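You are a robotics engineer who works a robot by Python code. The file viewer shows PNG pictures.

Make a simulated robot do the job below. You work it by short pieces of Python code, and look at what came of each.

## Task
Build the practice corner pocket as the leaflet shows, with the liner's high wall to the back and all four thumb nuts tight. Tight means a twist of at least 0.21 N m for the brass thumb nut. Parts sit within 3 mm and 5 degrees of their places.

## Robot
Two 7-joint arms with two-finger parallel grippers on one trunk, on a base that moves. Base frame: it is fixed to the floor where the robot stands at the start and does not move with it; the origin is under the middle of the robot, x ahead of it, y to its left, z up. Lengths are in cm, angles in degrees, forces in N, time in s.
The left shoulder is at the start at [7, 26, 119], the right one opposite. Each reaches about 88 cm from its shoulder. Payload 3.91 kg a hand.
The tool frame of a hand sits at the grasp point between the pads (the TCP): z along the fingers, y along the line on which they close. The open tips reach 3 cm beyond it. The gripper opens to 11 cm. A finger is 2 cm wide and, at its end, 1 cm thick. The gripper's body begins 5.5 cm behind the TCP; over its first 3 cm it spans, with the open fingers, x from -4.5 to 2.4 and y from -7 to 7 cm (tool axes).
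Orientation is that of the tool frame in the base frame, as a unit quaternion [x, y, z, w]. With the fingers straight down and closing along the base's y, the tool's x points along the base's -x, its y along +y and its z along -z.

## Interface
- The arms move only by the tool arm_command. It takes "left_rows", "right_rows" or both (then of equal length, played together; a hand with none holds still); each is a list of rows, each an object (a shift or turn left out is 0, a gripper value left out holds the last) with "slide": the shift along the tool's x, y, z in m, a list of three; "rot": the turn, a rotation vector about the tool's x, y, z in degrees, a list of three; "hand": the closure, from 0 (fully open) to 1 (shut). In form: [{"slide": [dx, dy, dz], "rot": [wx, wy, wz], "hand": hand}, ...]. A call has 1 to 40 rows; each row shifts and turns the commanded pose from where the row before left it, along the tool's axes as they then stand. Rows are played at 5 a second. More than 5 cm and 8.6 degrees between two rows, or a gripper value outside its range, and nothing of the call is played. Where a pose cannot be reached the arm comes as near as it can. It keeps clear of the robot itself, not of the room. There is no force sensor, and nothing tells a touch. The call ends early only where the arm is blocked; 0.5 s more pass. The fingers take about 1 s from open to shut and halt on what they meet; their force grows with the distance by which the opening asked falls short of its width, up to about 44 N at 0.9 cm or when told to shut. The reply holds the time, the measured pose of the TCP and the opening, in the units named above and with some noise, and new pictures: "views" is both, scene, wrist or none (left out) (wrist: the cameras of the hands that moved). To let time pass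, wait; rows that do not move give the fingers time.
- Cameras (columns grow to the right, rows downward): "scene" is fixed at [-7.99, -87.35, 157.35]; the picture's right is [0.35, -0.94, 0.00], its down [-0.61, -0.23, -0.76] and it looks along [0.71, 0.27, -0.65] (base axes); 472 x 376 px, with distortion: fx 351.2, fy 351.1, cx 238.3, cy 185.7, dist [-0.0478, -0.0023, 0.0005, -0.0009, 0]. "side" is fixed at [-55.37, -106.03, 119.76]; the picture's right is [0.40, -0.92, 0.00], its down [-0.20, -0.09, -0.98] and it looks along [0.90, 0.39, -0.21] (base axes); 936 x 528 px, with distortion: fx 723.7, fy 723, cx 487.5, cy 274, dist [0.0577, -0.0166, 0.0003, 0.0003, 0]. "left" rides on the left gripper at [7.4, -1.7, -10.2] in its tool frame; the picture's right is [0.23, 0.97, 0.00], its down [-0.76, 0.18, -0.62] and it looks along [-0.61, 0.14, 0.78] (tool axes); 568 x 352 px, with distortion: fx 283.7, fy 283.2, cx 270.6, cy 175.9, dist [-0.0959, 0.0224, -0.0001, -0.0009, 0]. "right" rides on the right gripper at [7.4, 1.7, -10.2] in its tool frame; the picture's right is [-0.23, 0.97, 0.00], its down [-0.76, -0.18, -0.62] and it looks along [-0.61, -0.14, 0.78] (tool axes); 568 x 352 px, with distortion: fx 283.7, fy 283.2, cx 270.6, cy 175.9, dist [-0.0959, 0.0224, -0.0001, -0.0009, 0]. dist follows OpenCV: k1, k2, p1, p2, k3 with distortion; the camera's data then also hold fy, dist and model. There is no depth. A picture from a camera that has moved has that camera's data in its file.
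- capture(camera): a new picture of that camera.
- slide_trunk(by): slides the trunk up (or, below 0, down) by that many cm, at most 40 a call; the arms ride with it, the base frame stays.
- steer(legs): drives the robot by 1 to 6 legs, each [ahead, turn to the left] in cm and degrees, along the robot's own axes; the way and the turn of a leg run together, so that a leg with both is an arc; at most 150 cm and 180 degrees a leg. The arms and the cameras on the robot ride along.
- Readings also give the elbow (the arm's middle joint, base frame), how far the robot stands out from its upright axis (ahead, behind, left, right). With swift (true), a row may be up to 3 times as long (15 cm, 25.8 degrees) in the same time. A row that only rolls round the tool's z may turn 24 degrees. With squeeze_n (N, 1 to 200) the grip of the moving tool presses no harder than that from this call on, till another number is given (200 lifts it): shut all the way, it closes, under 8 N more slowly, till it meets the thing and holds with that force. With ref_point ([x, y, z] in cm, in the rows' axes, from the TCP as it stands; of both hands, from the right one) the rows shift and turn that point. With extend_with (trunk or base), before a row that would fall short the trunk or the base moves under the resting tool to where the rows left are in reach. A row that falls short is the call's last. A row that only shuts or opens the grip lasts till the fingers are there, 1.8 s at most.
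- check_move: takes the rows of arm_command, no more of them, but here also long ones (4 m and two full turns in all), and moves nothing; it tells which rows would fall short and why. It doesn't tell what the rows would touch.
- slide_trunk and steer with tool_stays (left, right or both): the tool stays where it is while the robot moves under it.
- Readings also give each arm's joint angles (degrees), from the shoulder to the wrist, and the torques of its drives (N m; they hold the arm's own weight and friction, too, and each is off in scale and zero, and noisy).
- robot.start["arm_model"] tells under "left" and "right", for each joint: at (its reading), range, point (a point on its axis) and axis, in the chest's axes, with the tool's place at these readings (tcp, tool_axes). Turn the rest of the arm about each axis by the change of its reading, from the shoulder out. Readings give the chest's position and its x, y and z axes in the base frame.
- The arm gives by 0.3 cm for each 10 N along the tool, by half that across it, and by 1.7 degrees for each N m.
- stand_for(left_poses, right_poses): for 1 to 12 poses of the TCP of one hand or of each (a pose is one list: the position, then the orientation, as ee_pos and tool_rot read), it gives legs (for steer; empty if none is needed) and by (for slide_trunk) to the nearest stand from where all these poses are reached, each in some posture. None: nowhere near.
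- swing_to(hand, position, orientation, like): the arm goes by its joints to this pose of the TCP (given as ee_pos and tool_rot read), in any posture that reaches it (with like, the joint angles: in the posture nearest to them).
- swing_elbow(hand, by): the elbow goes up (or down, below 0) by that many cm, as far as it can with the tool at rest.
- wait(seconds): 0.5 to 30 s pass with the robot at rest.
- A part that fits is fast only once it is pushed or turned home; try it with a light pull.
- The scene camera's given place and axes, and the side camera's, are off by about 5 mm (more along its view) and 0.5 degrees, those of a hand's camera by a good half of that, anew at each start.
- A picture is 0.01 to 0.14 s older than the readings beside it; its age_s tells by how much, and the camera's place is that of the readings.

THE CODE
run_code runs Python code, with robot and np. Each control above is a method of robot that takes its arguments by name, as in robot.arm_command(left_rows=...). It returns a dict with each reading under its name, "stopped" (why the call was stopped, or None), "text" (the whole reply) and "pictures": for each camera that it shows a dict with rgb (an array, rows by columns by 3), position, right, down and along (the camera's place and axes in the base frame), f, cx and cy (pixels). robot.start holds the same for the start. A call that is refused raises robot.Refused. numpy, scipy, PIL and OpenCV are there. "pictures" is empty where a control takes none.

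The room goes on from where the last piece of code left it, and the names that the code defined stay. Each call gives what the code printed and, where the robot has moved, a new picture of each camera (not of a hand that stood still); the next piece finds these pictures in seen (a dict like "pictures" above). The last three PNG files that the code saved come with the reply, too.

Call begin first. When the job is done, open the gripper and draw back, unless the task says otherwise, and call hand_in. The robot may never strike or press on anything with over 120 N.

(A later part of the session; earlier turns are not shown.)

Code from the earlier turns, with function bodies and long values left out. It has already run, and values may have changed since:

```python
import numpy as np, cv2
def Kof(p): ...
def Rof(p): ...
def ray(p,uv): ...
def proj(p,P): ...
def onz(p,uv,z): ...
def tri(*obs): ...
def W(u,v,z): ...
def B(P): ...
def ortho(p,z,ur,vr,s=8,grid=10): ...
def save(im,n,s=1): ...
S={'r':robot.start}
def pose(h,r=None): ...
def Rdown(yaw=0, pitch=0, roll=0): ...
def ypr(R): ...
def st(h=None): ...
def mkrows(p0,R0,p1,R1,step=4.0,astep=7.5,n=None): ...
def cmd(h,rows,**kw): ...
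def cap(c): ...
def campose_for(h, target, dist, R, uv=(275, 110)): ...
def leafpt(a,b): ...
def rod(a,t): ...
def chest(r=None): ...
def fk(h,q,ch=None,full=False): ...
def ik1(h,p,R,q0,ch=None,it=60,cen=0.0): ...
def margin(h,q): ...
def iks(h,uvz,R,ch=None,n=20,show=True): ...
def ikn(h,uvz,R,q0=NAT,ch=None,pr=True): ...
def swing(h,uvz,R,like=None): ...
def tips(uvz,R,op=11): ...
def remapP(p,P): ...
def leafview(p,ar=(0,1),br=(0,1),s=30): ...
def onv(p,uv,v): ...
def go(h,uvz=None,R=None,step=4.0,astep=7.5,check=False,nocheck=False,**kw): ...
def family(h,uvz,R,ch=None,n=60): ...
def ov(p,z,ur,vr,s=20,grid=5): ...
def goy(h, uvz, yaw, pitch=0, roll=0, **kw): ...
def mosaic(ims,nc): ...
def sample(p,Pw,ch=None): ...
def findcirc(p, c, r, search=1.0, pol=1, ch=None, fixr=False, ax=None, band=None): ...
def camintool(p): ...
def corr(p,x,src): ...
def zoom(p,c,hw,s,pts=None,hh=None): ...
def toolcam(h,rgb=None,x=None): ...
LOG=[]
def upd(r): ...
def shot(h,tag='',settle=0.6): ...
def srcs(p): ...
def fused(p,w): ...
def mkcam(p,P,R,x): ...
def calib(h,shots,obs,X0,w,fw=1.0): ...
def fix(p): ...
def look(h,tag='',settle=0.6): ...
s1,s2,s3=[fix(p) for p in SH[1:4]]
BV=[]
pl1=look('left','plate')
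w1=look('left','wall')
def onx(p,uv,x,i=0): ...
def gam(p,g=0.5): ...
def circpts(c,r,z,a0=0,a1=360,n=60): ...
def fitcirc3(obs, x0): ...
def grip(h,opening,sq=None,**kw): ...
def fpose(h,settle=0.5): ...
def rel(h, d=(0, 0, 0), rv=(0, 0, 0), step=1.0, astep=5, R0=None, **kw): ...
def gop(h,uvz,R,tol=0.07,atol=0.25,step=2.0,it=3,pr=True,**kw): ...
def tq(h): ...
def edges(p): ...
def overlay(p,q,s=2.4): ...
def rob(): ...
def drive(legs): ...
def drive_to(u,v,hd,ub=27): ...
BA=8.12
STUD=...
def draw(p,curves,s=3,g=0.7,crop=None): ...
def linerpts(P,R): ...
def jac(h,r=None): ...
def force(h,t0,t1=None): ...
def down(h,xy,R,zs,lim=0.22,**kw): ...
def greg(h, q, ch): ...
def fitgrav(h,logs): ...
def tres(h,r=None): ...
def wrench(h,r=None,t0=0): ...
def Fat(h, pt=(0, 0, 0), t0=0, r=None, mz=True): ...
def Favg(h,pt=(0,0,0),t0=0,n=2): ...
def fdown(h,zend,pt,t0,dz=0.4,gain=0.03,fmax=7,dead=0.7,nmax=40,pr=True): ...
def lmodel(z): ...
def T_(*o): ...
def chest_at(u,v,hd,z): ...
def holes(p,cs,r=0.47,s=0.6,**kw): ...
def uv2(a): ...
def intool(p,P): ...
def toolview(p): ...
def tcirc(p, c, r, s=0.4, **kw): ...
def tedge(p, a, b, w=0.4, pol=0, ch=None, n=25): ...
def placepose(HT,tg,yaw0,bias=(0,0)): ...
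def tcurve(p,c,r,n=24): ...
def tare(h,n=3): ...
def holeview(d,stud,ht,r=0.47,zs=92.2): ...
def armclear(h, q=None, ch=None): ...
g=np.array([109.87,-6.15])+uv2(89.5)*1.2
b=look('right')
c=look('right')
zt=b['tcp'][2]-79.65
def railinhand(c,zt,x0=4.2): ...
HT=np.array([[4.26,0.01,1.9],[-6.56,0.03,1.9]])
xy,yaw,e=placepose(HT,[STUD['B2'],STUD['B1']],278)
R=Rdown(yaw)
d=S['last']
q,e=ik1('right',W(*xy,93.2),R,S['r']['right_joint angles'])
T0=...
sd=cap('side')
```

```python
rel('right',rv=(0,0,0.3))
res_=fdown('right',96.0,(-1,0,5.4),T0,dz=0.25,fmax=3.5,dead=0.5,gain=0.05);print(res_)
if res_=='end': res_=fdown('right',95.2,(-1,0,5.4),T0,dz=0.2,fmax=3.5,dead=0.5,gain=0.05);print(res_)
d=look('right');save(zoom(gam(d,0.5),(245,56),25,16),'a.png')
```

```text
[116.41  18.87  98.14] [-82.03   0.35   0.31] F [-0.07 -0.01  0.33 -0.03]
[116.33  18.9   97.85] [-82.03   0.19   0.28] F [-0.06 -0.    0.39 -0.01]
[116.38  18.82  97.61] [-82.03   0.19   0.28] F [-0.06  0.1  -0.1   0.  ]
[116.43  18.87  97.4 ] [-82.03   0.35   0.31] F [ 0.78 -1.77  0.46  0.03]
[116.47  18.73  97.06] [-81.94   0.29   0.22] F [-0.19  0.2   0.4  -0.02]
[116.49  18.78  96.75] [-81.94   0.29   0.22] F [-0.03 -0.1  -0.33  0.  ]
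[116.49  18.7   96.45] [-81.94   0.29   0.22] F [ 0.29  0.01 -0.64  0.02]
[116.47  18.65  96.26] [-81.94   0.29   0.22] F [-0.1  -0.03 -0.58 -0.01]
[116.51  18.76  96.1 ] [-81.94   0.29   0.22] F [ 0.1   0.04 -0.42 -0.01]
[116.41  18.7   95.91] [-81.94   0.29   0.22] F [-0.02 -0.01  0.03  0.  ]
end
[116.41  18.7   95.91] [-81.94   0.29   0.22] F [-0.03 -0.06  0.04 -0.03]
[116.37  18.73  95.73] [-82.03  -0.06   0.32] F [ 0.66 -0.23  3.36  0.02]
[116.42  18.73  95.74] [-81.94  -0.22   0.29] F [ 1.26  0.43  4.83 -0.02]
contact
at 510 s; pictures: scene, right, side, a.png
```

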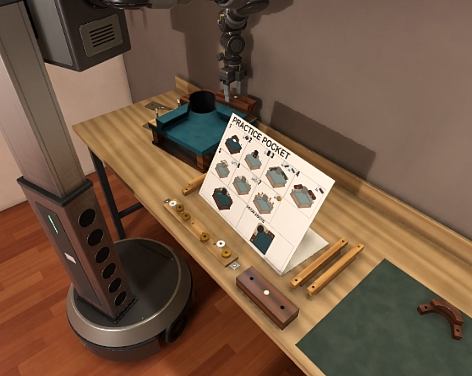

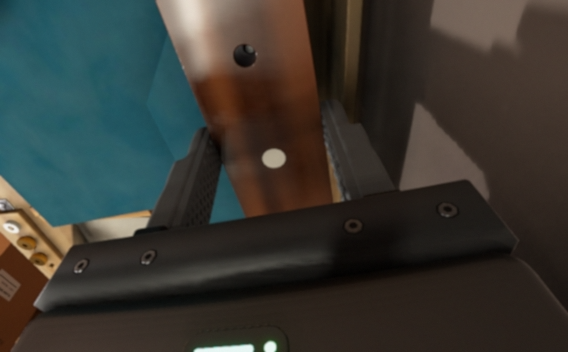

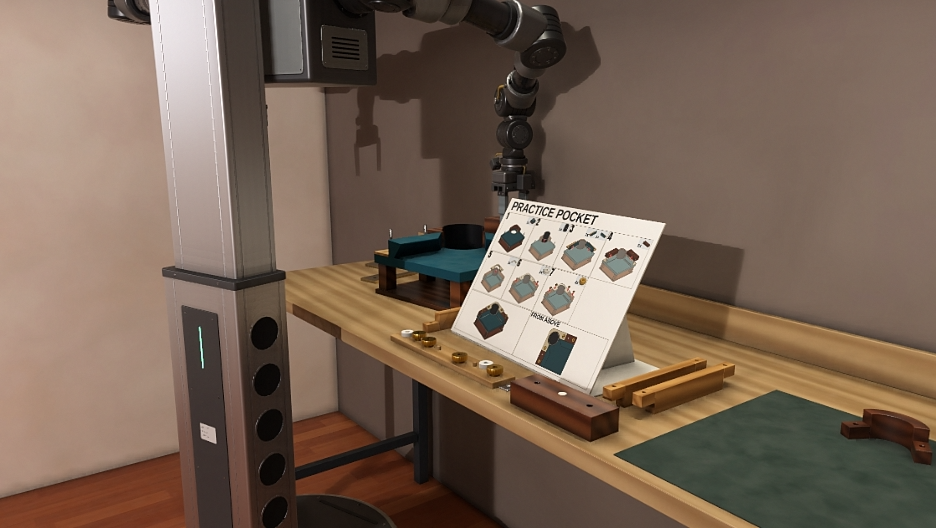

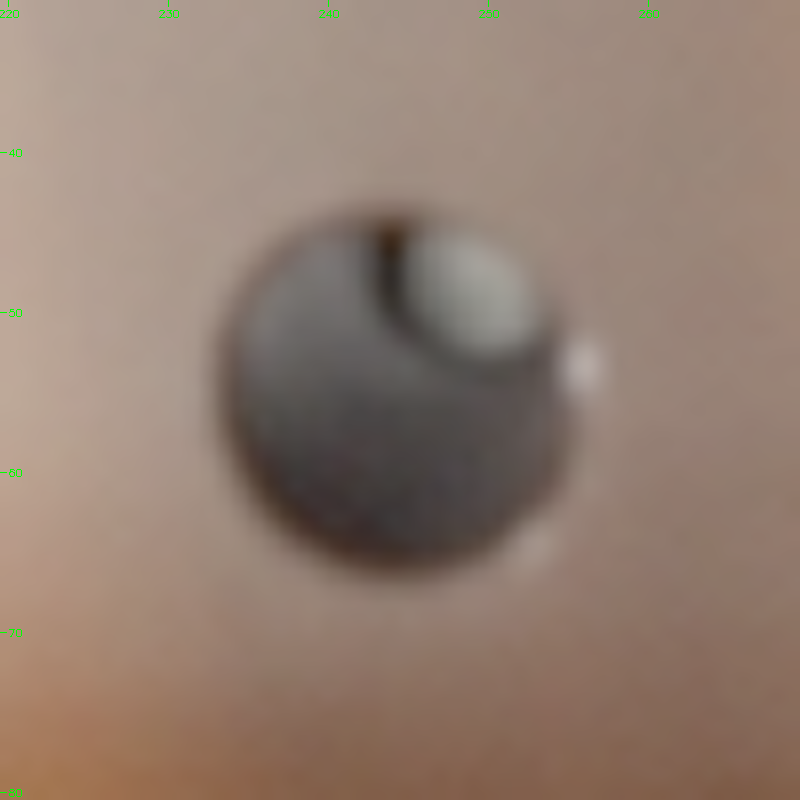

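```python
def wiggle(h,pt,t0,rad=(0.1,0.17),yawamp=0.0,fdone=1.2,first=0):
    cur=np.zeros(2);cy=0
    for r_ in rad:
        for k,a in enumerate(np.arange(0,360,60)+first):
            p=r_*uv2(a);y=yawamp*[0,1,0,0,-1,0][k]
            rel(h,(*(p-cur),0),(0,0,y-cy));cur=p;cy=y
            F=Fat(h,pt,t0,upd(robot.wait(seconds=0.5)));print('wig',cur,cy,B(pose(h)[0]),F)
            if F[2]<fdone: return True
    rel(h,(*(-cur),0),(0,0,-cy));return False
ok=wiggle('right',(-1,0,5.4),T0,yawamp=0.4);print(ok)
if ok: res_=fdown('right',93.25,(-1,0,5.4),T0,dz=0.3,fmax=4,dead=0.6,gain=0.04);print(res_)
```

```text
wig [0.1 0. ] 0.0 [116.41  18.75  95.69] [-1.08  0.71  5.49 -0.03]
wig [0.05 0.09] 0.4 [116.4   18.74  95.69] [-0.31  0.31  5.81  0.04]
wig [-0.05  0.09] 0.0 [116.4   18.74  95.69] [-0.27  0.29  5.61  0.03]
wig [-0.1  0. ] 0.0 [116.39  18.74  95.7 ] [ 1.17  1.13  5.58 -0.01]
wig [-0.05 -0.09] -0.4 [116.38  18.74  95.7 ] [2.55 2.25 4.91 0.23]
wig [ 0.05 -0.09] 0.0 [116.4   18.73  95.69] [ 0.28  2.52  5.27 -0.02]
wig [0.17 0.  ] 0.0 [116.57  18.77  95.66] [-2.1   0.31  2.84  0.15]
wig [0.09 0.15] 0.4 [116.55  18.86  95.6 ] [ 0.65 -1.73 -0.69 -0.09]
True
[116.57  18.85  95.59] [-81.94   0.45   0.25] F [ 0.44 -2.08 -0.54 -0.09]
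[116.56  18.9   95.3 ] [-81.94   0.19   0.28] F [-0.34 -1.1   1.26 -0.03]
[116.58  18.86  94.93] [-81.94   0.19   0.28] F [ 0.3  -1.89  0.42 -0.03]
[116.58  18.8   94.72] [-81.78   0.2    0.28] F [-0.18  0.06 -0.18  0.  ]
[116.54  18.77  94.42] [-81.78   0.2    0.28] F [-0.2   0.05  0.38 -0.04]
[116.55  18.75  94.15] [-81.78   0.2    0.28] F [-0.09  0.01  0.08  0.01]
[116.53  18.74  93.86] [-81.78   0.2    0.28] F [-0.03  0.01 -0.01  0.01]
[116.55  18.73  93.44] [-81.78   0.2    0.28] F [ 0.06  0.11 -0.32 -0.04]
[116.43  18.72  93.38] [-81.78   0.1    0.35] F [-0.07  0.95  1.57 -0.01]
[116.54  18.72  93.2 ] [-81.78   0.2    0.28] F [-0.01  0.09  1.73 -0.03]
end
at 527 s; pictures: scene, right, side
```

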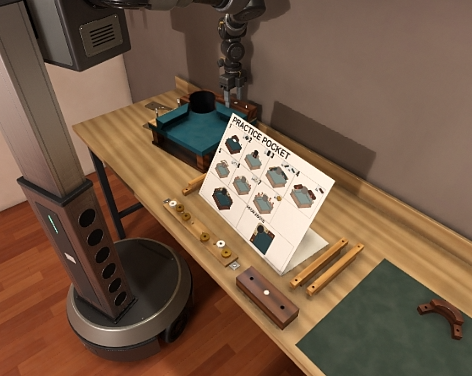

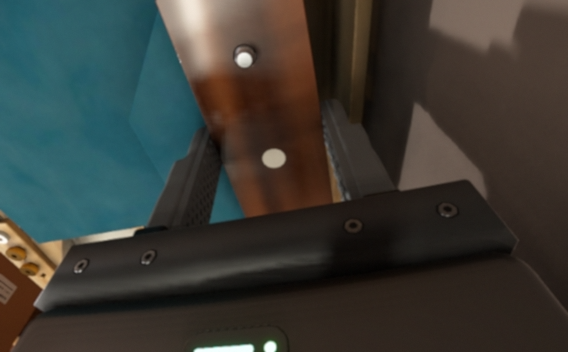

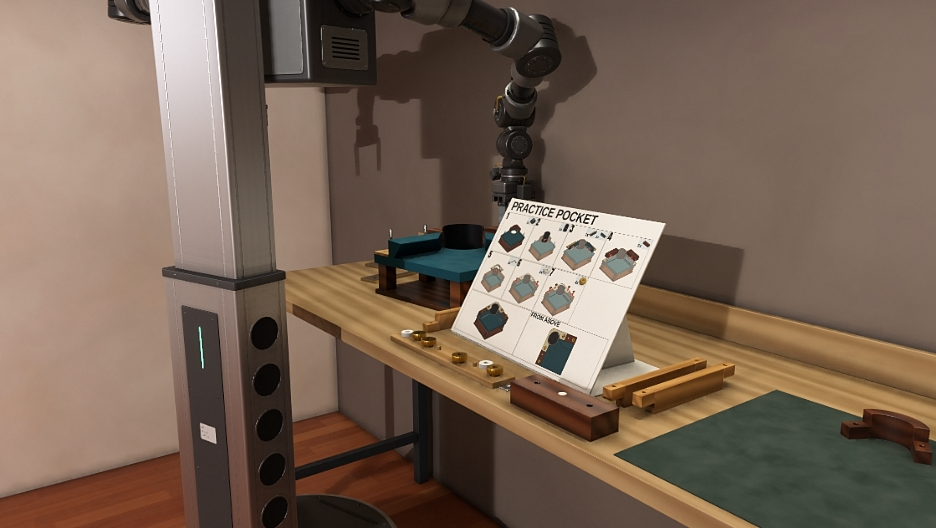

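```python
print(grip('right',6.4));upd(robot.wait(seconds=0.5));a=look('right')
rel('right',(0,0,3.5),step=1.5);rel('right',(-4,0,2),step=2);print(grip('right',9))
goy('right',(112,21,99),278);b=look('right')
goy('right',(109,16,100),330);c=look('right')
mid=(STUD['B1']+STUD['B2'])/2
ob=[(p,findcirc(p,(*mid,90.1),0.63,0.8,pol=-1)['uv']) for p in (a,b,c)]
X,e=tri(*ob);print('dot',B(X),e,mid)
save(mosaic([ortho(gam(p,0.7),90.1,(104,122),(6,30),28,2) for p in (b,c)],2),'a.png')
```

```text
6.37
8.97
dot [116.71  17.45  90.05] [0.03, 0.01, 0.04] [116.59  17.63]
at 536 s; pictures: scene, right, side, a.png
```

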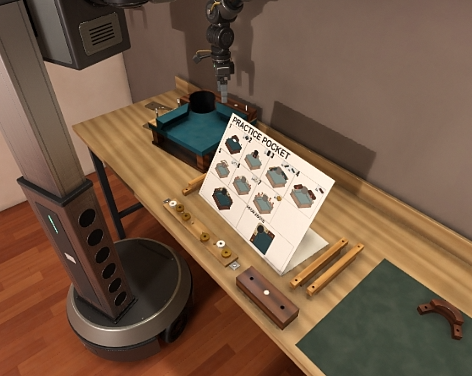

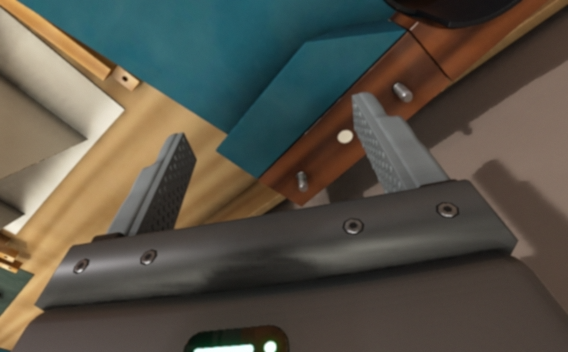

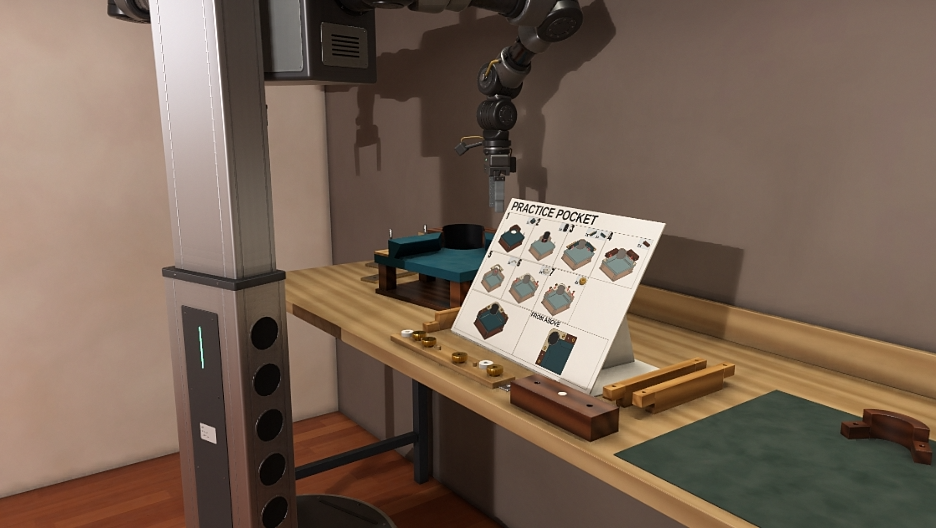

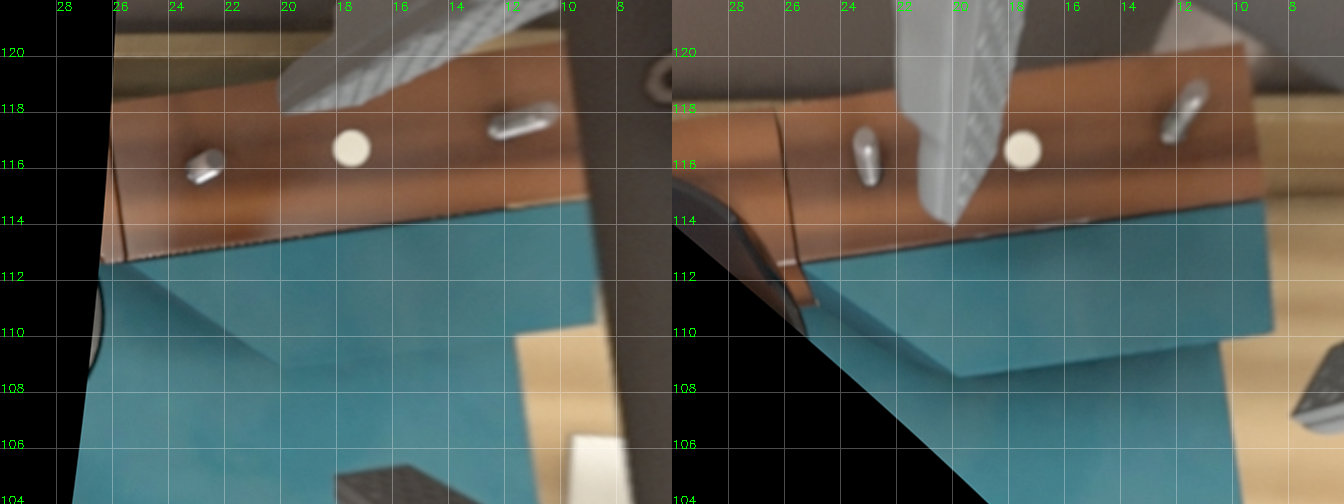

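```python
q=S['r']['right_joint angles']
for t,yaw in [((95,14,112),240),((85,0,112),180),((76,-20,112),150),((72,-47,108),90.8),((72,-48.4,93),90.8),((72.1,-48.4,81.6),90.8)]:
    q,e=ikn('right',t,Rdown(yaw),q);print('   ',armclear('right',q))
```

```text
right [ 100.   25. -118.  139.  -67.  -11.  -21.] e0.01 m5 elb [108.55  -2.5  148.1 ]
    (22.9, 14.7)
right [ 102.   39. -136.  143.  -71.  -35.   51.] e21.69 m1 elb [107.12 -11.84 147.47]
    (12.6, 16.2)
right [  18.  121. -100.  143.  -10.  -34.  -40.] e10.80 m1 elb [ 76.88 -35.21 158.97]
    (23.1, 44.7)
right [ -22.  106. -112.  100.   43.    8.   18.] e0.00 m35 elb [ 84.91 -35.63 150.98]
    (26.3, 38.4)
right [-26.  87. -96.  79.  33.   7.  23.] e0.00 m40 elb [ 80.92 -37.57 138.72]
    (24.2, 42.4)
right [-25.  69. -85.  55.  21.  14.  22.] e0.00 m41 elb [ 75.92 -35.81 128.36]
    (24.2, 47.4)
at 536 s; pictures: none, as the robot has not moved
```

```python
for t,yaw in [((106,12,112),260),((107,-10,113),190),((102,-32,113),140),((90,-46,112),110),((74,-50,106),90.8),((72.1,-50,93),90.8)]:
    goy('right',t,yaw);st('right');print('   ',armclear('right'))
a=look('right');RA_=holes(a,[(72.17,-52.65,79.65),(72.02,-41.8,79.65)]);f=findcirc(a,(72.1,-47.22,79.67),0.65,0.5,pol=-1);print(f['c'],f['r'])
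```

```text
right uvz [106.03  11.86 112.02] ypr [-100.18    0.05    0.1 ] open 8.97 q [99.2, 36.6, -114.8, 119.9, -69.6, -3.0, -69.5] elb [107.83  -9.73 147.22]
    (22.3, 15.6)
right uvz [107.1   -9.94 112.97] ypr [-169.53    0.3    -0.42] open 8.97 q [104.2, 72.4, -116.8, 120.9, -76.2, -2.6, -33.9] elb [ 95.97 -29.96 145.24]
    (17.7, 15.9)
right uvz [101.89 -32.34 113.28] ypr [139.62  -0.22   0.12] open 8.97 q [78.0, 101.1, -88.3, 104.4, -79.6, -0.6, -27.0] elb [ 79.57 -38.27 144.28]
    (16.6, 21.5)
right uvz [ 90.06 -45.78 111.99] ypr [110.24   0.07   0.09] open 8.97 q [65.8, 117.7, -94.7, 93.6, -63.1, 9.4, -23.3] elb [ 69.54 -38.72 148.74]
    (15.9, 33.1)
right uvz [ 74.09 -49.96 105.93] ypr [90.75  0.04 -0.16] open 8.97 q [76.9, 131.0, -119.5, 89.6, -50.5, 8.9, -22.0] elb [ 59.71 -37.31 146.74]
    (23.9, 48.8)
right uvz [ 71.85 -49.75  93.33] ypr [90.59 -0.24  0.27] open 8.97 q [100.4, 129.2, -144.2, 74.4, -43.8, 4.5, -31.0] elb [ 60.52 -36.88 136.75]
    (24.5, 51.1)
[([72.21, -52.69], np.float64(0.46)), ([72.05, -41.83], np.float64(0.43))]
[ 72.14 -47.24  79.67] 0.6378971303836121
at 549 s; pictures: scene, right, side
```

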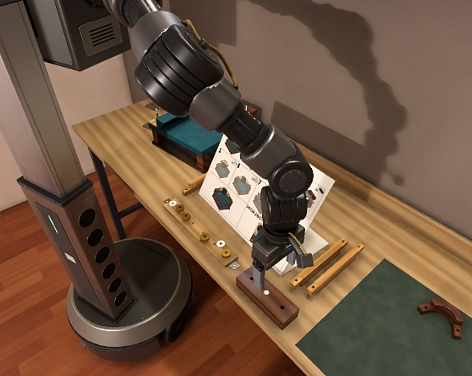

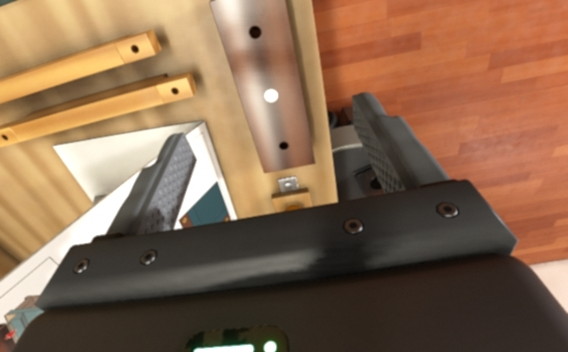

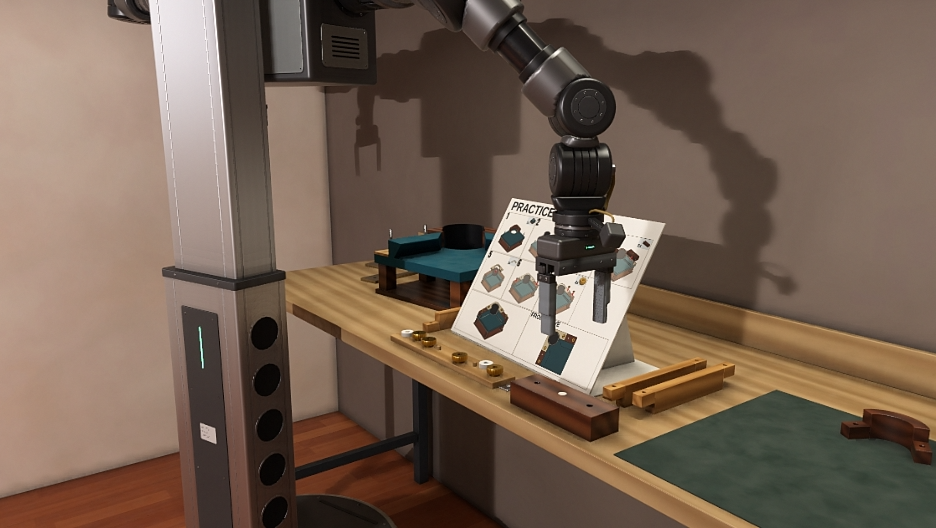

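```python
g=np.array([72.12,-47.23])+uv2(-89.2)*1.2;R=Rdown(90.8)
print(grip('right',7.5))
gop('right',(*g,85),R,it=2);gop('right',(*g,81.6),R,step=1.5,it=2);st('right')
a=S['last'];T0=tres('right');print(grip('right',0,sq=44));b=look('right');print(Fat('right',t0=T0))
rel('right',(0,0,2),step=0.7);c=look('right');print(Fat('right',t0=T0))
save(overlay(b,c,4)[:880,500:1700],'b.png');GR=b
zt=b['tcp'][2]-79.65;print(zt)
h1,h2=railinhand(c,zt)
```

```text
7.48
gop right [ 72.22 -48.32  85.04] [90.66 -0.05  0.07] err [-0.08 -0.11 -0.04] 2
gop right [ 72.08 -48.41  81.61] [90.67  0.42 -0.3 ] err [ 0.05 -0.02 -0.01] 2
right uvz [ 72.1  -48.41  81.6 ] ypr [90.69  0.33 -0.33] open 7.48 q [134.9, 138.8, -141.8, 43.7, -54.9, -9.5, -64.4] elb [ 62.85 -31.95 122.14]
5.58
[ 0.34 -1.44 -1.54 -0.01]
[ 0.15 -0.17 -2.03 -0.02]
1.9452301575582567
hole [4.22 0.01 1.95] 0.4774751344854268 dot [-1.16  0.02  1.93] 0.6172847756310627 dist 5.380110397803216
edges (array([ 0.13, -0.41]), np.float64(-8.45600858985043), np.float64(0.08042827685235038)) (array([-0.01, -0.06]), np.float64(-0.7526845208327301), np.float64(0.0033953863730878317))
at 560 s; pictures: scene, right, side, b.png
```

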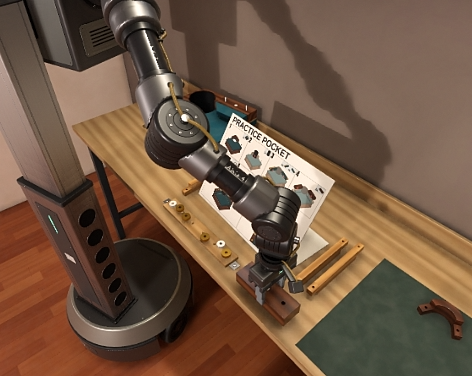

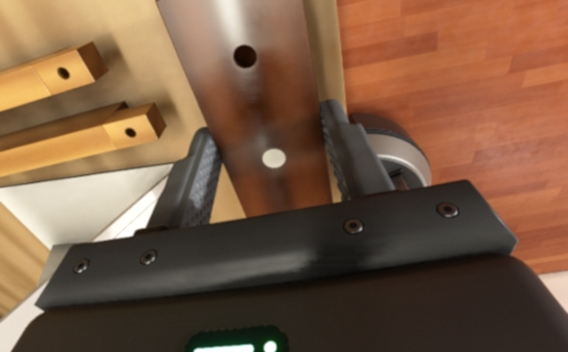

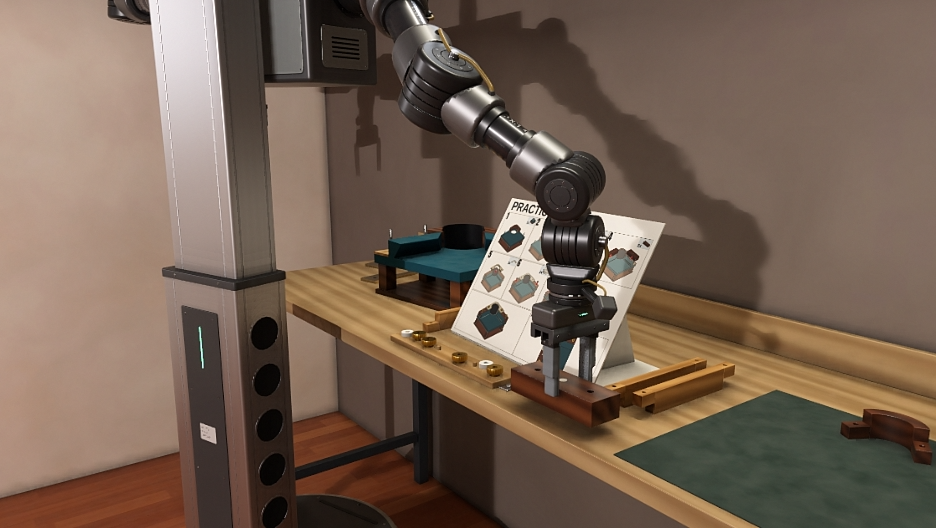

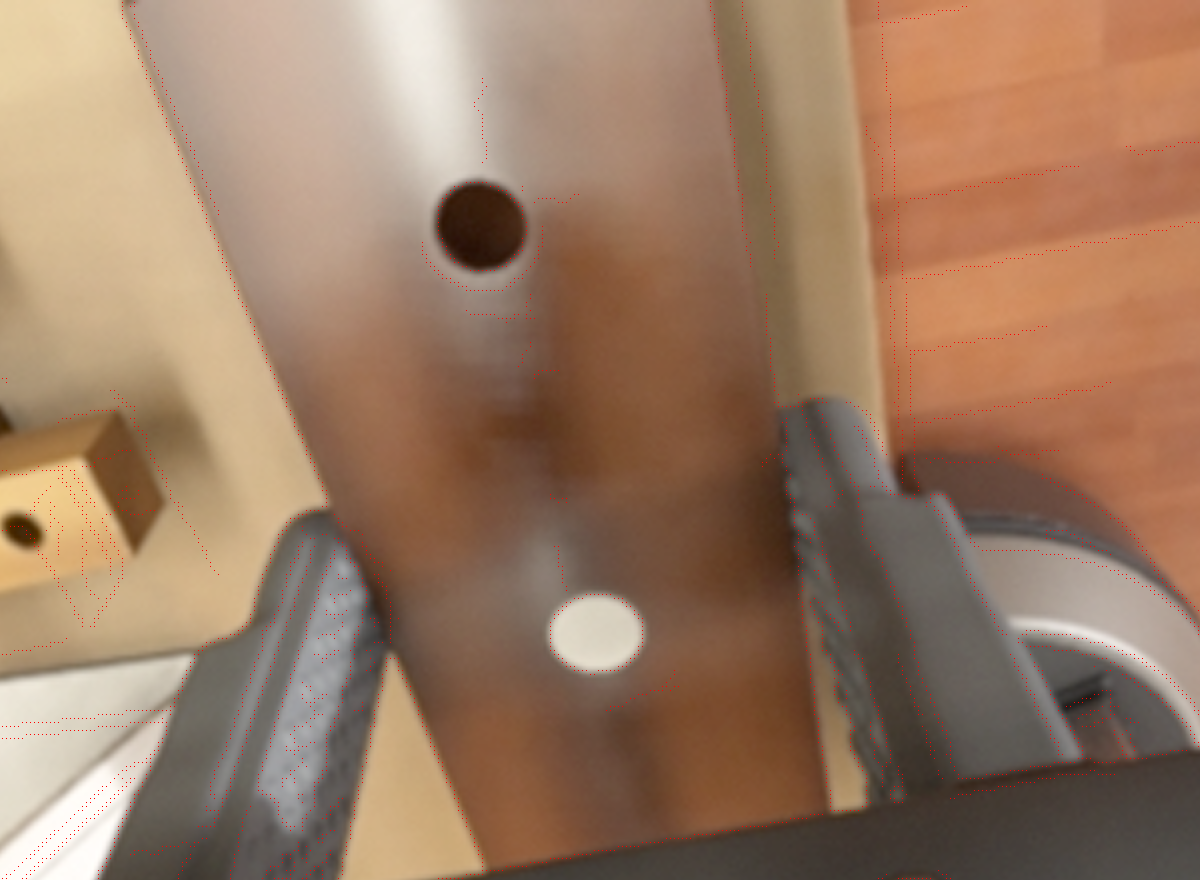

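```python
HT=np.array([[4.23,0.01,1.95],[-6.58,0.03,1.95]])
for t,yaw in [((72.1,-49,93),90.8),((74,-50,106),90.8),((78,-49,113),95),((90,-46,114),110),((102,-32,114),140),((107,-10,114),170),((106,12,112),188),((98,28,102),188)]:
    goy('right',t,yaw,step=3,astep=6);print(B(pose('right')[0]),S['r']['right_joint angles'],armclear('right'))
xy,yaw,e=placepose(HT,[STUD['L2'],STUD['L1']],188);print(xy,yaw,e);R=Rdown(yaw)
gop('right',(*(xy-5*uv2(BA+90)),98.4),R,it=2);d=S['last'];h1,h2=railinhand(d,1.95)
save(mosaic([ortho(gam(d,0.7),92.15,(STUD[n][0]-1.2,STUD[n][0]+1.2),(STUD[n][1]-1.2,STUD[n][1]+1.2),150,0.5) for n in('L2','L1')],2),'a.png')
```

```text
[ 71.83 -48.76  93.02] [117.5, 141.6, -122.9, 70.4, -68.7, -15.3, -49.2] (24.3, 51.4)
  off by 0.59 cm 0.1 deg 
[ 74.04 -50.59 106.08] [89.9, 134.3, -113.6, 84.7, -66.3, 2.3, -30.6] (24.1, 49.1)
[ 78.31 -48.77 113.01] [77.6, 132.4, -101.1, 94.4, -69.2, 6.5, -23.5] (23.9, 44.7)
[ 89.94 -45.78 114.13] [69.1, 118.7, -92.1, 93.6, -68.8, 8.6, -24.6] (17.8, 33.2)
[101.94 -32.03 113.77] [56.6, 101.9, -72.2, 105.5, -73.4, 2.5, -25.8] (16.9, 21.4)
[106.86 -10.29 114.11] [-44.7, 121.8, 15.6, 122.9, -50.5, 2.3, -10.4] (18.8, 16.3)
Traceback (most recent call last):
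  File "code86", line 4, in <module>
    goy('right',t,yaw,step=3,astep=6);print(B(pose('right')[0]),S['r']['right_joint angles'],armclear('right'))
    ~~~^^^^^^^^^^^^^^^^^^^^^^^^^^^^^^
  File "code22", line 7, in goy
    r=go(h,p0+(uvz-p0)*i/n,Rdown(y0+(yaw-y0)*i/n,pitch,roll),**kw);YAW[h]=y0+(yaw-y0)*i/n
  File "code19", line 8, in go
    if 'short' in c: raise RuntimeError('go %s %s: '%(h,uvz)+c)
                     ^^^^^^^^^^^^^^^^^^^^^^^^^^^^^^^^^^^^^^^^^^
RuntimeError: go right [106.  12. 112.]: right hand would fall short: row 7, 8 (row 7: joint 1, 2 at its end (1 is at the shoulder); short by 0.6 cm and 0.0 degrees; another posture of the arm reaches the last pose; with extend_with the robot looks for a place from which the rows are in reach)
at 572 s; pictures: scene, right, side
```

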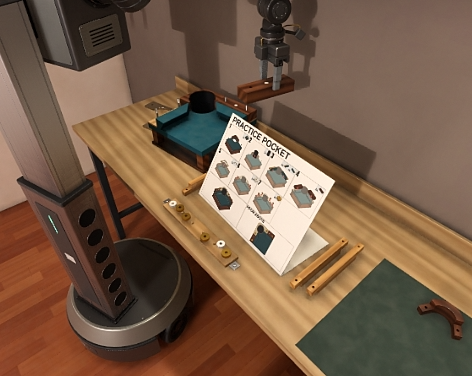

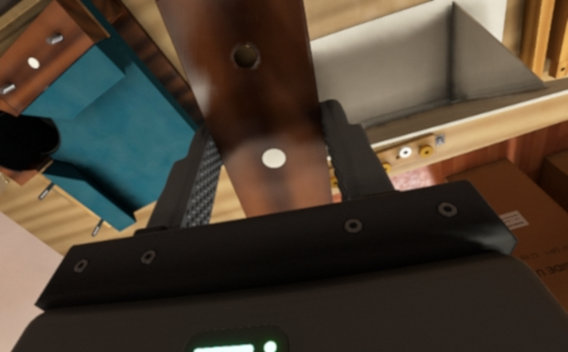

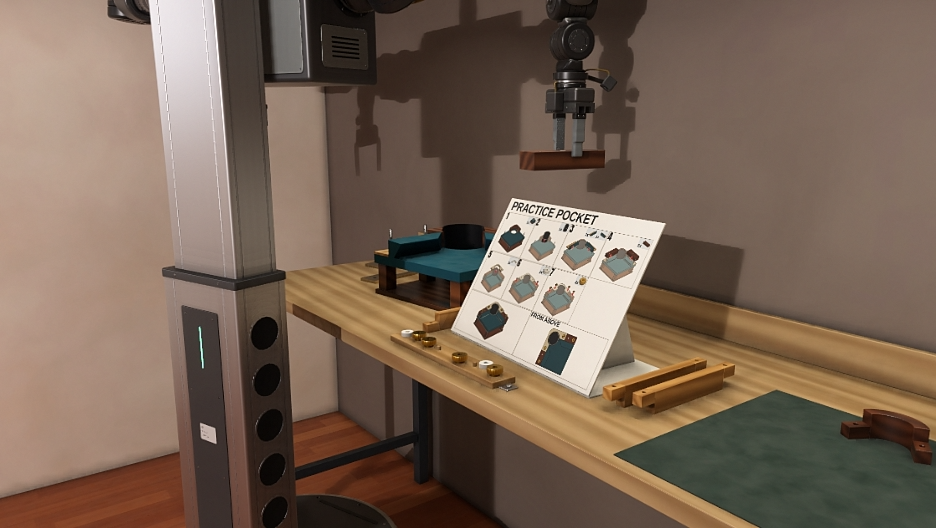

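```python
def swingdev(h,q0,q1):
    P0_,R0=fk(h,q0);P1,R1=fk(h,q1);out=[]
    for s_ in np.linspace(0,1,21):
        q=np.array(q0)*(1-s_)+np.array(q1)*s_;P,Rm=fk(h,q);out.append([*B(P-(P0_*(1-s_)+P1*s_)),np.degrees(np.arccos(-Rm[2,2]))])
    out=np.array(out);return out.min(0),out.max(0)
q=np.array(S['r']['right_joint angles'])
for t in [(106,-16,114),(105,-21,114),(104,-26,114),(102,-32,114)]:
    q,e=ik1('right',W(*t),Rdown(160),q);q1,e1=ik1('right',W(*t),Rdown(160),[95,85,-108,110,-78,0,-30])
    print(t,q.round(),q1.round(),round(e1,2),*swingdev('right',q,q1))
```

```text
code87:5: RuntimeWarning: invalid value encountered in arccos
  q=np.array(q0)*(1-s_)+np.array(q1)*s_;P,Rm=fk(h,q);out.append([*B(P-(P0_*(1-s_)+P1*s_)),np.degrees(np.arccos(-Rm[2,2]))])
(106, -16, 114) [-34. 112.   8. 121. -56.   2. -11.] [ 101.   82. -108.  119.  -83.   -2.  -14.] 0.19 [-4.37 -6.72 -2.81   nan] [0.   0.   1.09  nan]
(105, -21, 114) [-17. 104.  -5. 117. -64.   2. -21.] [ 101.   89. -107.  116.  -83.   -2.  -24.] 1.61 [-2.51 -3.17 -1.45   nan] [0.  0.  0.3 nan]
(104, -26, 114) [  5. 104. -29. 113. -63.   4. -31.] [ 88.  95. -93. 111. -83.  -2. -35.] 1.61 [-1.38 -1.61 -0.57   nan] [0.  0.  0.1 nan]
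(102, -32, 114) [ 11. 110. -46. 108. -52.   9. -40.] [ 82. 101. -89. 105. -83.  -0. -47.] 0.17 [-1.3  -1.57 -0.4    nan] [0.   0.   0.17  nan]
at 572 s; pictures: none, as the robot has not moved
```

```python
goy('right',(106,-23,116),105,step=3,astep=6);q=np.array(S['r']['right_joint angles'])
t=(107.5,-17,114.5);q1,e1=ik1('right',W(*t),Rdown(105),[104,80,-114,115,-79,0,40]);print(q,q1,e1,*swingdev('right',q,q1))
lo,hi=swingdev('right',q,q1)
if e1<0.3 and lo[2]>-3 and hi[0]<3 and lo[0]>-5:
    swing('right',t,Rdown(105),q1);d=look('right');railinhand(d,1.95)
```

```text
[-11.6 103.1  -5.4 113.5 -69.3   4.8  29.7] [ 106.22   81.55 -113.22  115.39  -82.52   -0.94   37.56] 7.950533185190041e-07 [-3.29 -2.31 -3.35   nan] [0.  0.7 0.  nan]
at 574 s; pictures: scene, right, side
```

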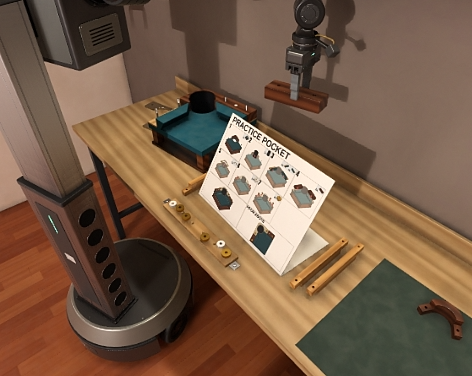

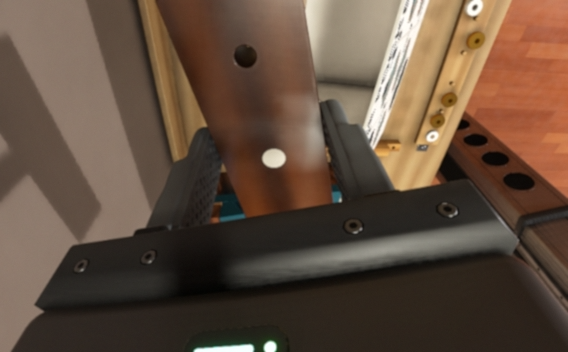

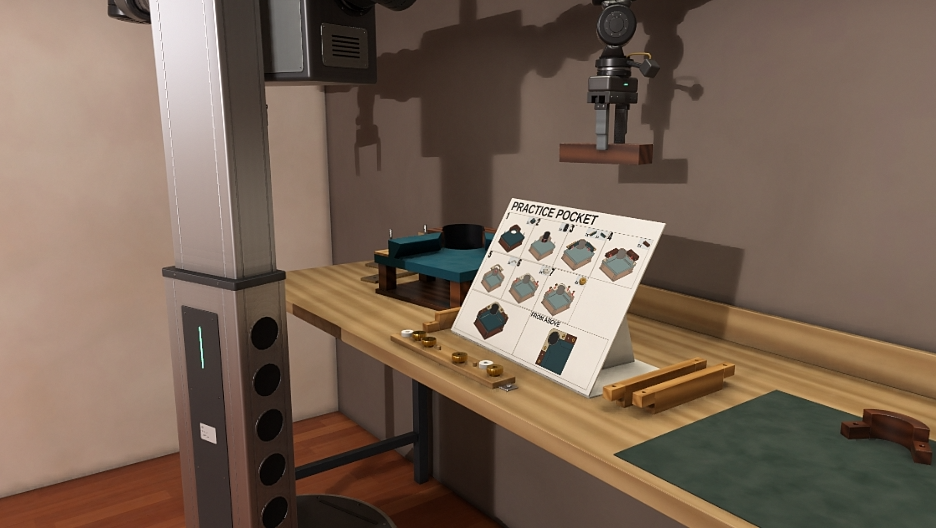

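```python
swing('right',t,Rdown(105),q1);d=look('right');railinhand(d,1.95)
if S['r']['right_joint angles'][0]>60:
    for t,yaw in [((107.5,-5,113),130),((106,12,111),170),((98,28,102),188)]:
        goy('right',t,yaw,step=3,astep=6);print(B(pose('right')[0]),S['r']['right_joint angles'],armclear('right'))
    xy,yaw,e=placepose(HT,[STUD['L2'],STUD['L1']],188);print(xy,yaw,e);R=Rdown(yaw)
    gop('right',(*(xy-5*uv2(BA+90)),98.4),R,it=2);d=S['last'];h1,h2=railinhand(d,1.95)
    save(mosaic([ortho(gam(d,0.7),92.15,(STUD[n][0]-1.2,STUD[n][0]+1.2),(STUD[n][1]-1.2,STUD[n][1]+1.2),150,0.5) for n in('L2','L1')],2),'a.png')
```

```text
right uvz [107.45 -17.04 114.51] ypr [104.87  -0.09   0.07] open 5.58 q [106.1, 81.6, -112.7, 115.3, -83.0, -0.9, 37.6] elb [ 91.46 -33.34 144.2 ]
hole [4.23 0.04 1.95] 0.4801788555514864 dot [-1.16  0.01  1.93] 0.620735924757508 dist 5.388275979040228
edges (array([0.  , 0.02]), np.float64(0.32023576579902063), np.float64(0.00738730530992366)) (array([-0.04, -0.06]), np.float64(-0.2798330819447397), np.float64(0.0036610629965348473))
[107.51  -5.1  113.38] [103.0, 64.7, -115.2, 122.5, -75.7, -2.6, 35.4] (18.1, 15.6)
  off by 0.51 cm 0.4 deg 
[106.27  12.07 110.57] [96.6, 36.3, -114.0, 118.0, -69.7, -4.2, 19.2] (21.8, 15.4)
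[ 97.61  27.95 102.03] [84.6, 7.7, -114.8, 105.5, -66.8, -11.8, 18.0] (31.7, 16.1)
[96.31 33.94] 187.98657556526345 [ 0.01  0.   -0.01 -0.  ]
gop right [97.04 29.11 98.45] [-171.63    0.12   -0.08] err [-0.03 -0.12 -0.05] 2
hole [4.22 0.01 1.95] 0.47696413120481723 dot [-1.16  0.02  1.93] 0.6170007847996446 dist 5.3835361797386305
edges (array([0.05, 0.01]), np.float64(-0.6600507572564855), np.float64(0.007692335592684729)) (array([-0.  , -0.08]), np.float64(-1.2442455133351067), np.float64(0.006087741876603582))
at 588 s; pictures: scene, right, side, a.png
```

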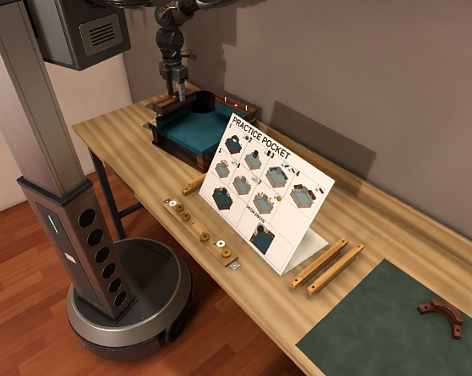

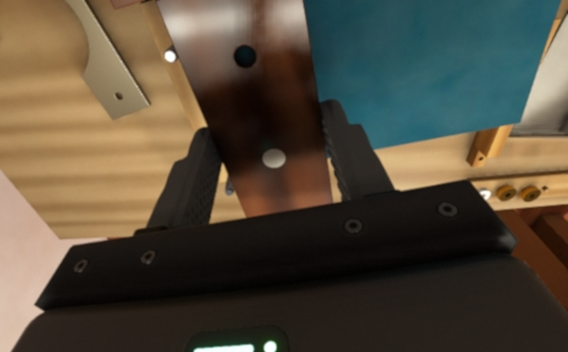

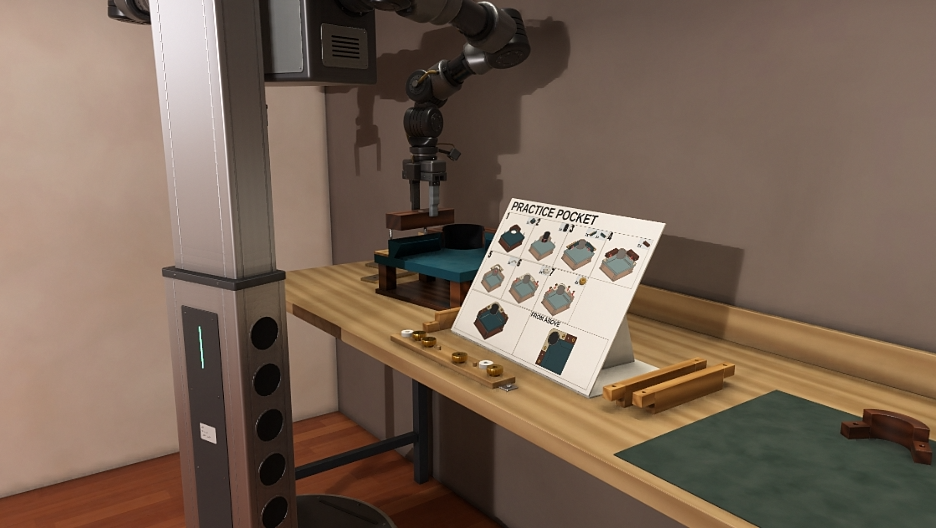

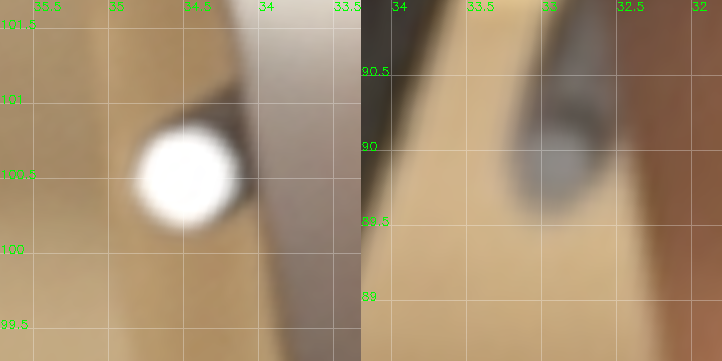

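```python
gop('right',(*xy,98.05),R,it=3);T0=tare('right');pt=(-1,0,5.4)
res_=fdown('right',96.0,pt,T0,dz=0.25,fmax=3.5,dead=0.5,gain=0.05);print(res_)
if res_=='end':
    res_=fdown('right',95.1,pt,T0,dz=0.18,fmax=2.5,dead=0.5,gain=0.05);print(res_)
    ok=res_=='end' or wiggle('right',pt,T0,rad=(0.12,0.19),yawamp=0.4,first=240)
    if ok: res_=fdown('right',93.25,pt,T0,dz=0.3,fmax=4,dead=0.6,gain=0.04);print(res_)
```

```text
gop right [96.25 33.97 98.11] [-172.13    0.06    0.01] err [ 0.05 -0.03 -0.06] 3
[96.31 33.94 98.02] [-172.09   -0.      0.  ] F [ 0.03 -0.   -0.11 -0.01]
[96.31 34.   97.65] [-172.09   -0.      0.  ] F [-0.12  0.11 -0.26  0.02]
[96.31 33.98 97.46] [-172.09   -0.      0.  ] F [-0.05  0.    0.24 -0.01]
[96.36 33.99 97.16] [-172.09   -0.      0.  ] F [ 0.12  0.12 -0.42  0.02]
[96.39 33.89 96.89] [-172.09   -0.      0.  ] F [-0.01  0.22  0.22 -0.  ]
[96.39 33.9  96.66] [-172.09   -0.      0.  ] F [ 0.02 -0.04 -0.37 -0.02]
[96.38 33.96 96.45] [-172.09   -0.      0.  ] F [ 0.07 -0.11  0.34 -0.  ]
[96.44 33.92 96.28] [-172.09   -0.      0.  ] F [-0.08  0.07 -0.06 -0.01]
[96.45 34.   95.94] [-172.09    0.11    0.02] F [-0.55 -0.14  0.68 -0.  ]
end
[96.45 34.01 95.94] [-172.09    0.11    0.02] F [-0.56 -0.06  0.28  0.01]
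[96.3  33.82 95.79] [-172.09   -0.09   -0.13] F [0.3  1.17 0.   0.03]
[96.36 33.88 95.76] [-171.98    0.36   -0.05] F [ 0.5   0.08  3.43 -0.05]
contact
wig [-0.06 -0.1 ] 0.0 [96.34 33.81 95.69] [0.35 0.93 3.9  0.1 ]
wig [ 0.06 -0.1 ] 0.4 [96.31 33.84 95.7 ] [-0.78  0.42  3.63 -0.07]
wig [ 0.12 -0.  ] 0.0 [96.47 33.89 95.74] [-0.36 -0.22  0.79 -0.02]
[96.45 33.91 95.74] [-171.98    0.13   -0.09] F [-0.36 -0.5   2.35 -0.04]
[96.4  33.9  95.73] [-171.87    0.11    0.02] F [ 0.57 -0.83  7.24 -0.05]
contact
at 610 s; pictures: scene, right, side
```

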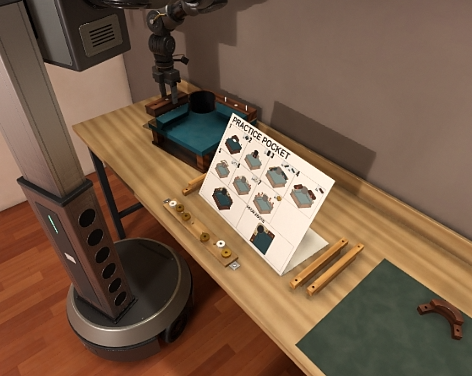

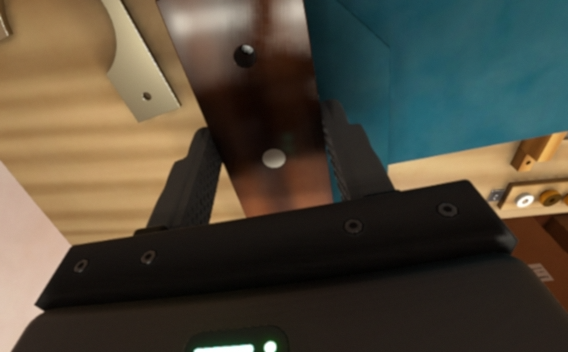

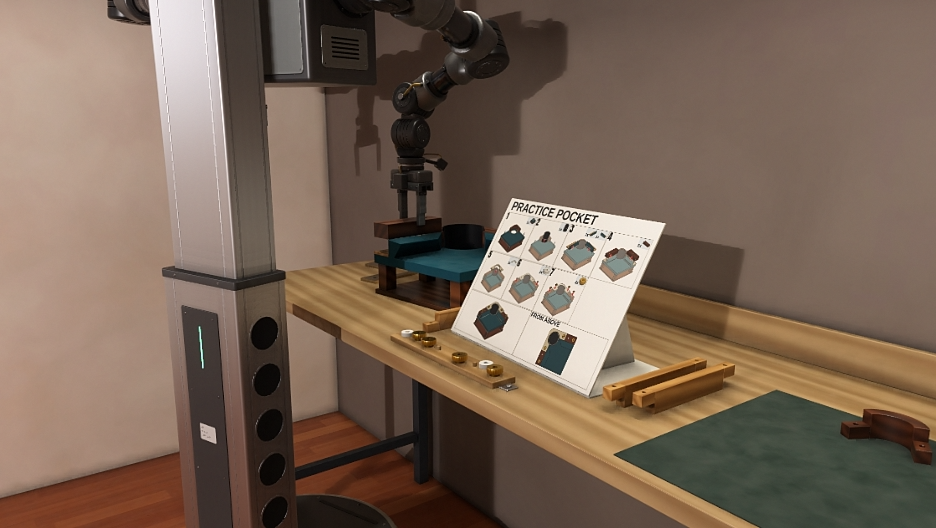

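```python
rel('right',(0,0,0.08))
ok=wiggle('right',pt,T0,rad=(0.17,0.25),yawamp=0.5,first=90,fdone=1.0);print(ok)
if ok: res_=fdown('right',93.25,pt,T0,dz=0.2,fmax=3.5,dead=0.6,gain=0.04);print(res_)
```

```text
wig [0.   0.17] 0.0 [96.39 34.08 95.56] [ 1.73 -1.5   3.56 -0.05]
wig [-0.15  0.08] 0.5 [96.18 33.98 95.36] [ 0.08 -0.42 -0.88 -0.02]
True
[96.16 33.99 95.4 ] [-171.73    0.13   -0.09] F [ 0.14 -0.56 -1.22 -0.02]
[96.16 34.02 95.28] [-171.85    0.11    0.02] F [ 1.13 -2.05  0.89 -0.09]
[96.26 33.93 95.09] [-171.62    0.02   -0.11] F [-0.17  0.2  -0.7   0.02]
[96.21 34.07 94.88] [-171.73   -0.11   -0.02] F [ 1.2  -1.61  1.03 -0.1 ]
[96.22 33.98 94.71] [-171.62   -0.      0.  ] F [0.59 0.26 0.25 0.03]
[96.33 33.99 94.59] [-171.73   -0.      0.  ] F [-0.07  0.09  0.01  0.02]
[96.24 34.03 94.31] [-171.62   -0.      0.  ] F [-0.16  0.01 -0.25  0.02]
[96.36 33.96 94.06] [-171.62   -0.      0.  ] F [-0.18  0.23 -0.28 -0.01]
[96.35 33.87 93.73] [-171.62    0.13   -0.09] F [-0.42 -0.16 -0.74 -0.  ]
[96.34 33.86 93.58] [-171.62    0.13   -0.09] F [-0.54 -0.18  0.05 -0.05]
[96.28 33.85 93.38] [-171.62    0.02   -0.11] F [0.06 0.21 0.23 0.01]
[96.31 33.93 93.26] [-171.51    0.02   -0.11] F [-0.11  0.    0.55  0.03]
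end
at 625 s; pictures: scene, right, side
```

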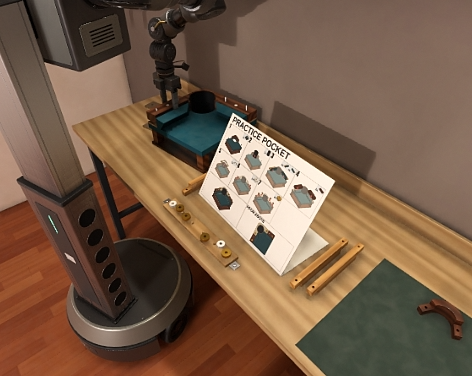

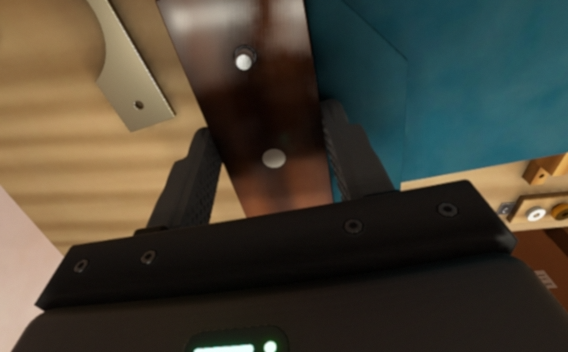

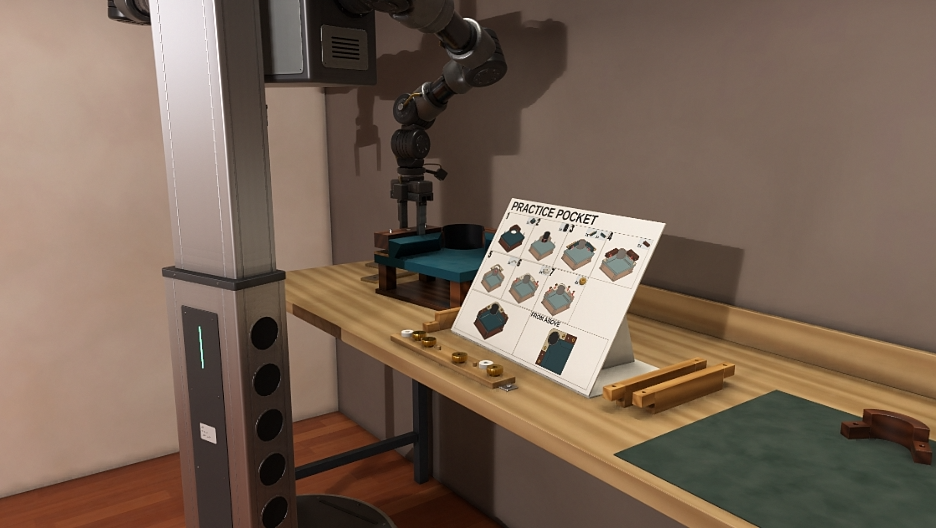

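```python
print(grip('right',6.6));upd(robot.wait(seconds=0.5));a=look('right')
rel('right',(0,0,5),step=1.5);print(grip('right',11))
goy('right',(96,33,99),270);b=look('right')
mid=(STUD['L1']+STUD['L2'])/2
ob=[(p,findcirc(p,(*mid,90.1),0.63,0.8,pol=-1)['uv']) for p in (a,b)]
X,e=tri(*ob);print('dot',B(X),e,mid)
save(ortho(gam(b,0.7),90.1,(84,108),(22,42),35,2),'a.png')
# plate from the earlier left views
PH=[]
for c in [(92.7,47.9,76.6),(102.75,64.35,76.6)]:
    ob=[]
    for p in (pl1,BV[6],s1,BV[0],BV[1],BV[5],w1,s3):
        uv=proj(p,W(*c))[0]
        if not(10<uv[0]<558 and 10<uv[1]<185): continue
        f=findcirc(p,c,0.48,0.5,pol=0,fixr=True);ob.append((p,f['uv']));print(f['c'])
    X,e=tri(*ob);print('->',B(X),e);PH.append(B(X))
print(np.linalg.norm(PH[0]-PH[1]),np.linalg.norm(STUD['L2']-STUD['B2']))
save(mosaic([zoom(gam(BV[6],0.7),(465,75),90,7,hh=78)],1),'b.png')
```

```text
6.56
10.99
dot [95.07 33.71 90.09] [0.02, 0.02] [95.14 33.76]
[92.71 47.9  76.6 ]
[93.04 47.89 76.6 ]
[92.91 47.89 76.6 ]
[92.83 47.76 76.6 ]
[92.89 47.89 76.6 ]
[92.73 47.74 76.6 ]
-> [92.91 47.71 76.92] [0.17, 0.07, 0.02, 0.07, 0.06, 0.12]
[102.71  64.28  76.6 ]
[103.06  64.37  76.6 ]
[102.91  64.34  76.6 ]
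[103.02  64.46  76.6 ]
[102.81  64.42  76.6 ]
-> [102.87  64.07  76.97] [0.13, 0.04, 0.05, 0.11, 0.09]
19.149540801189968 19.184003753127243
at 632 s; pictures: scene, right, side, a.png, b.png
```

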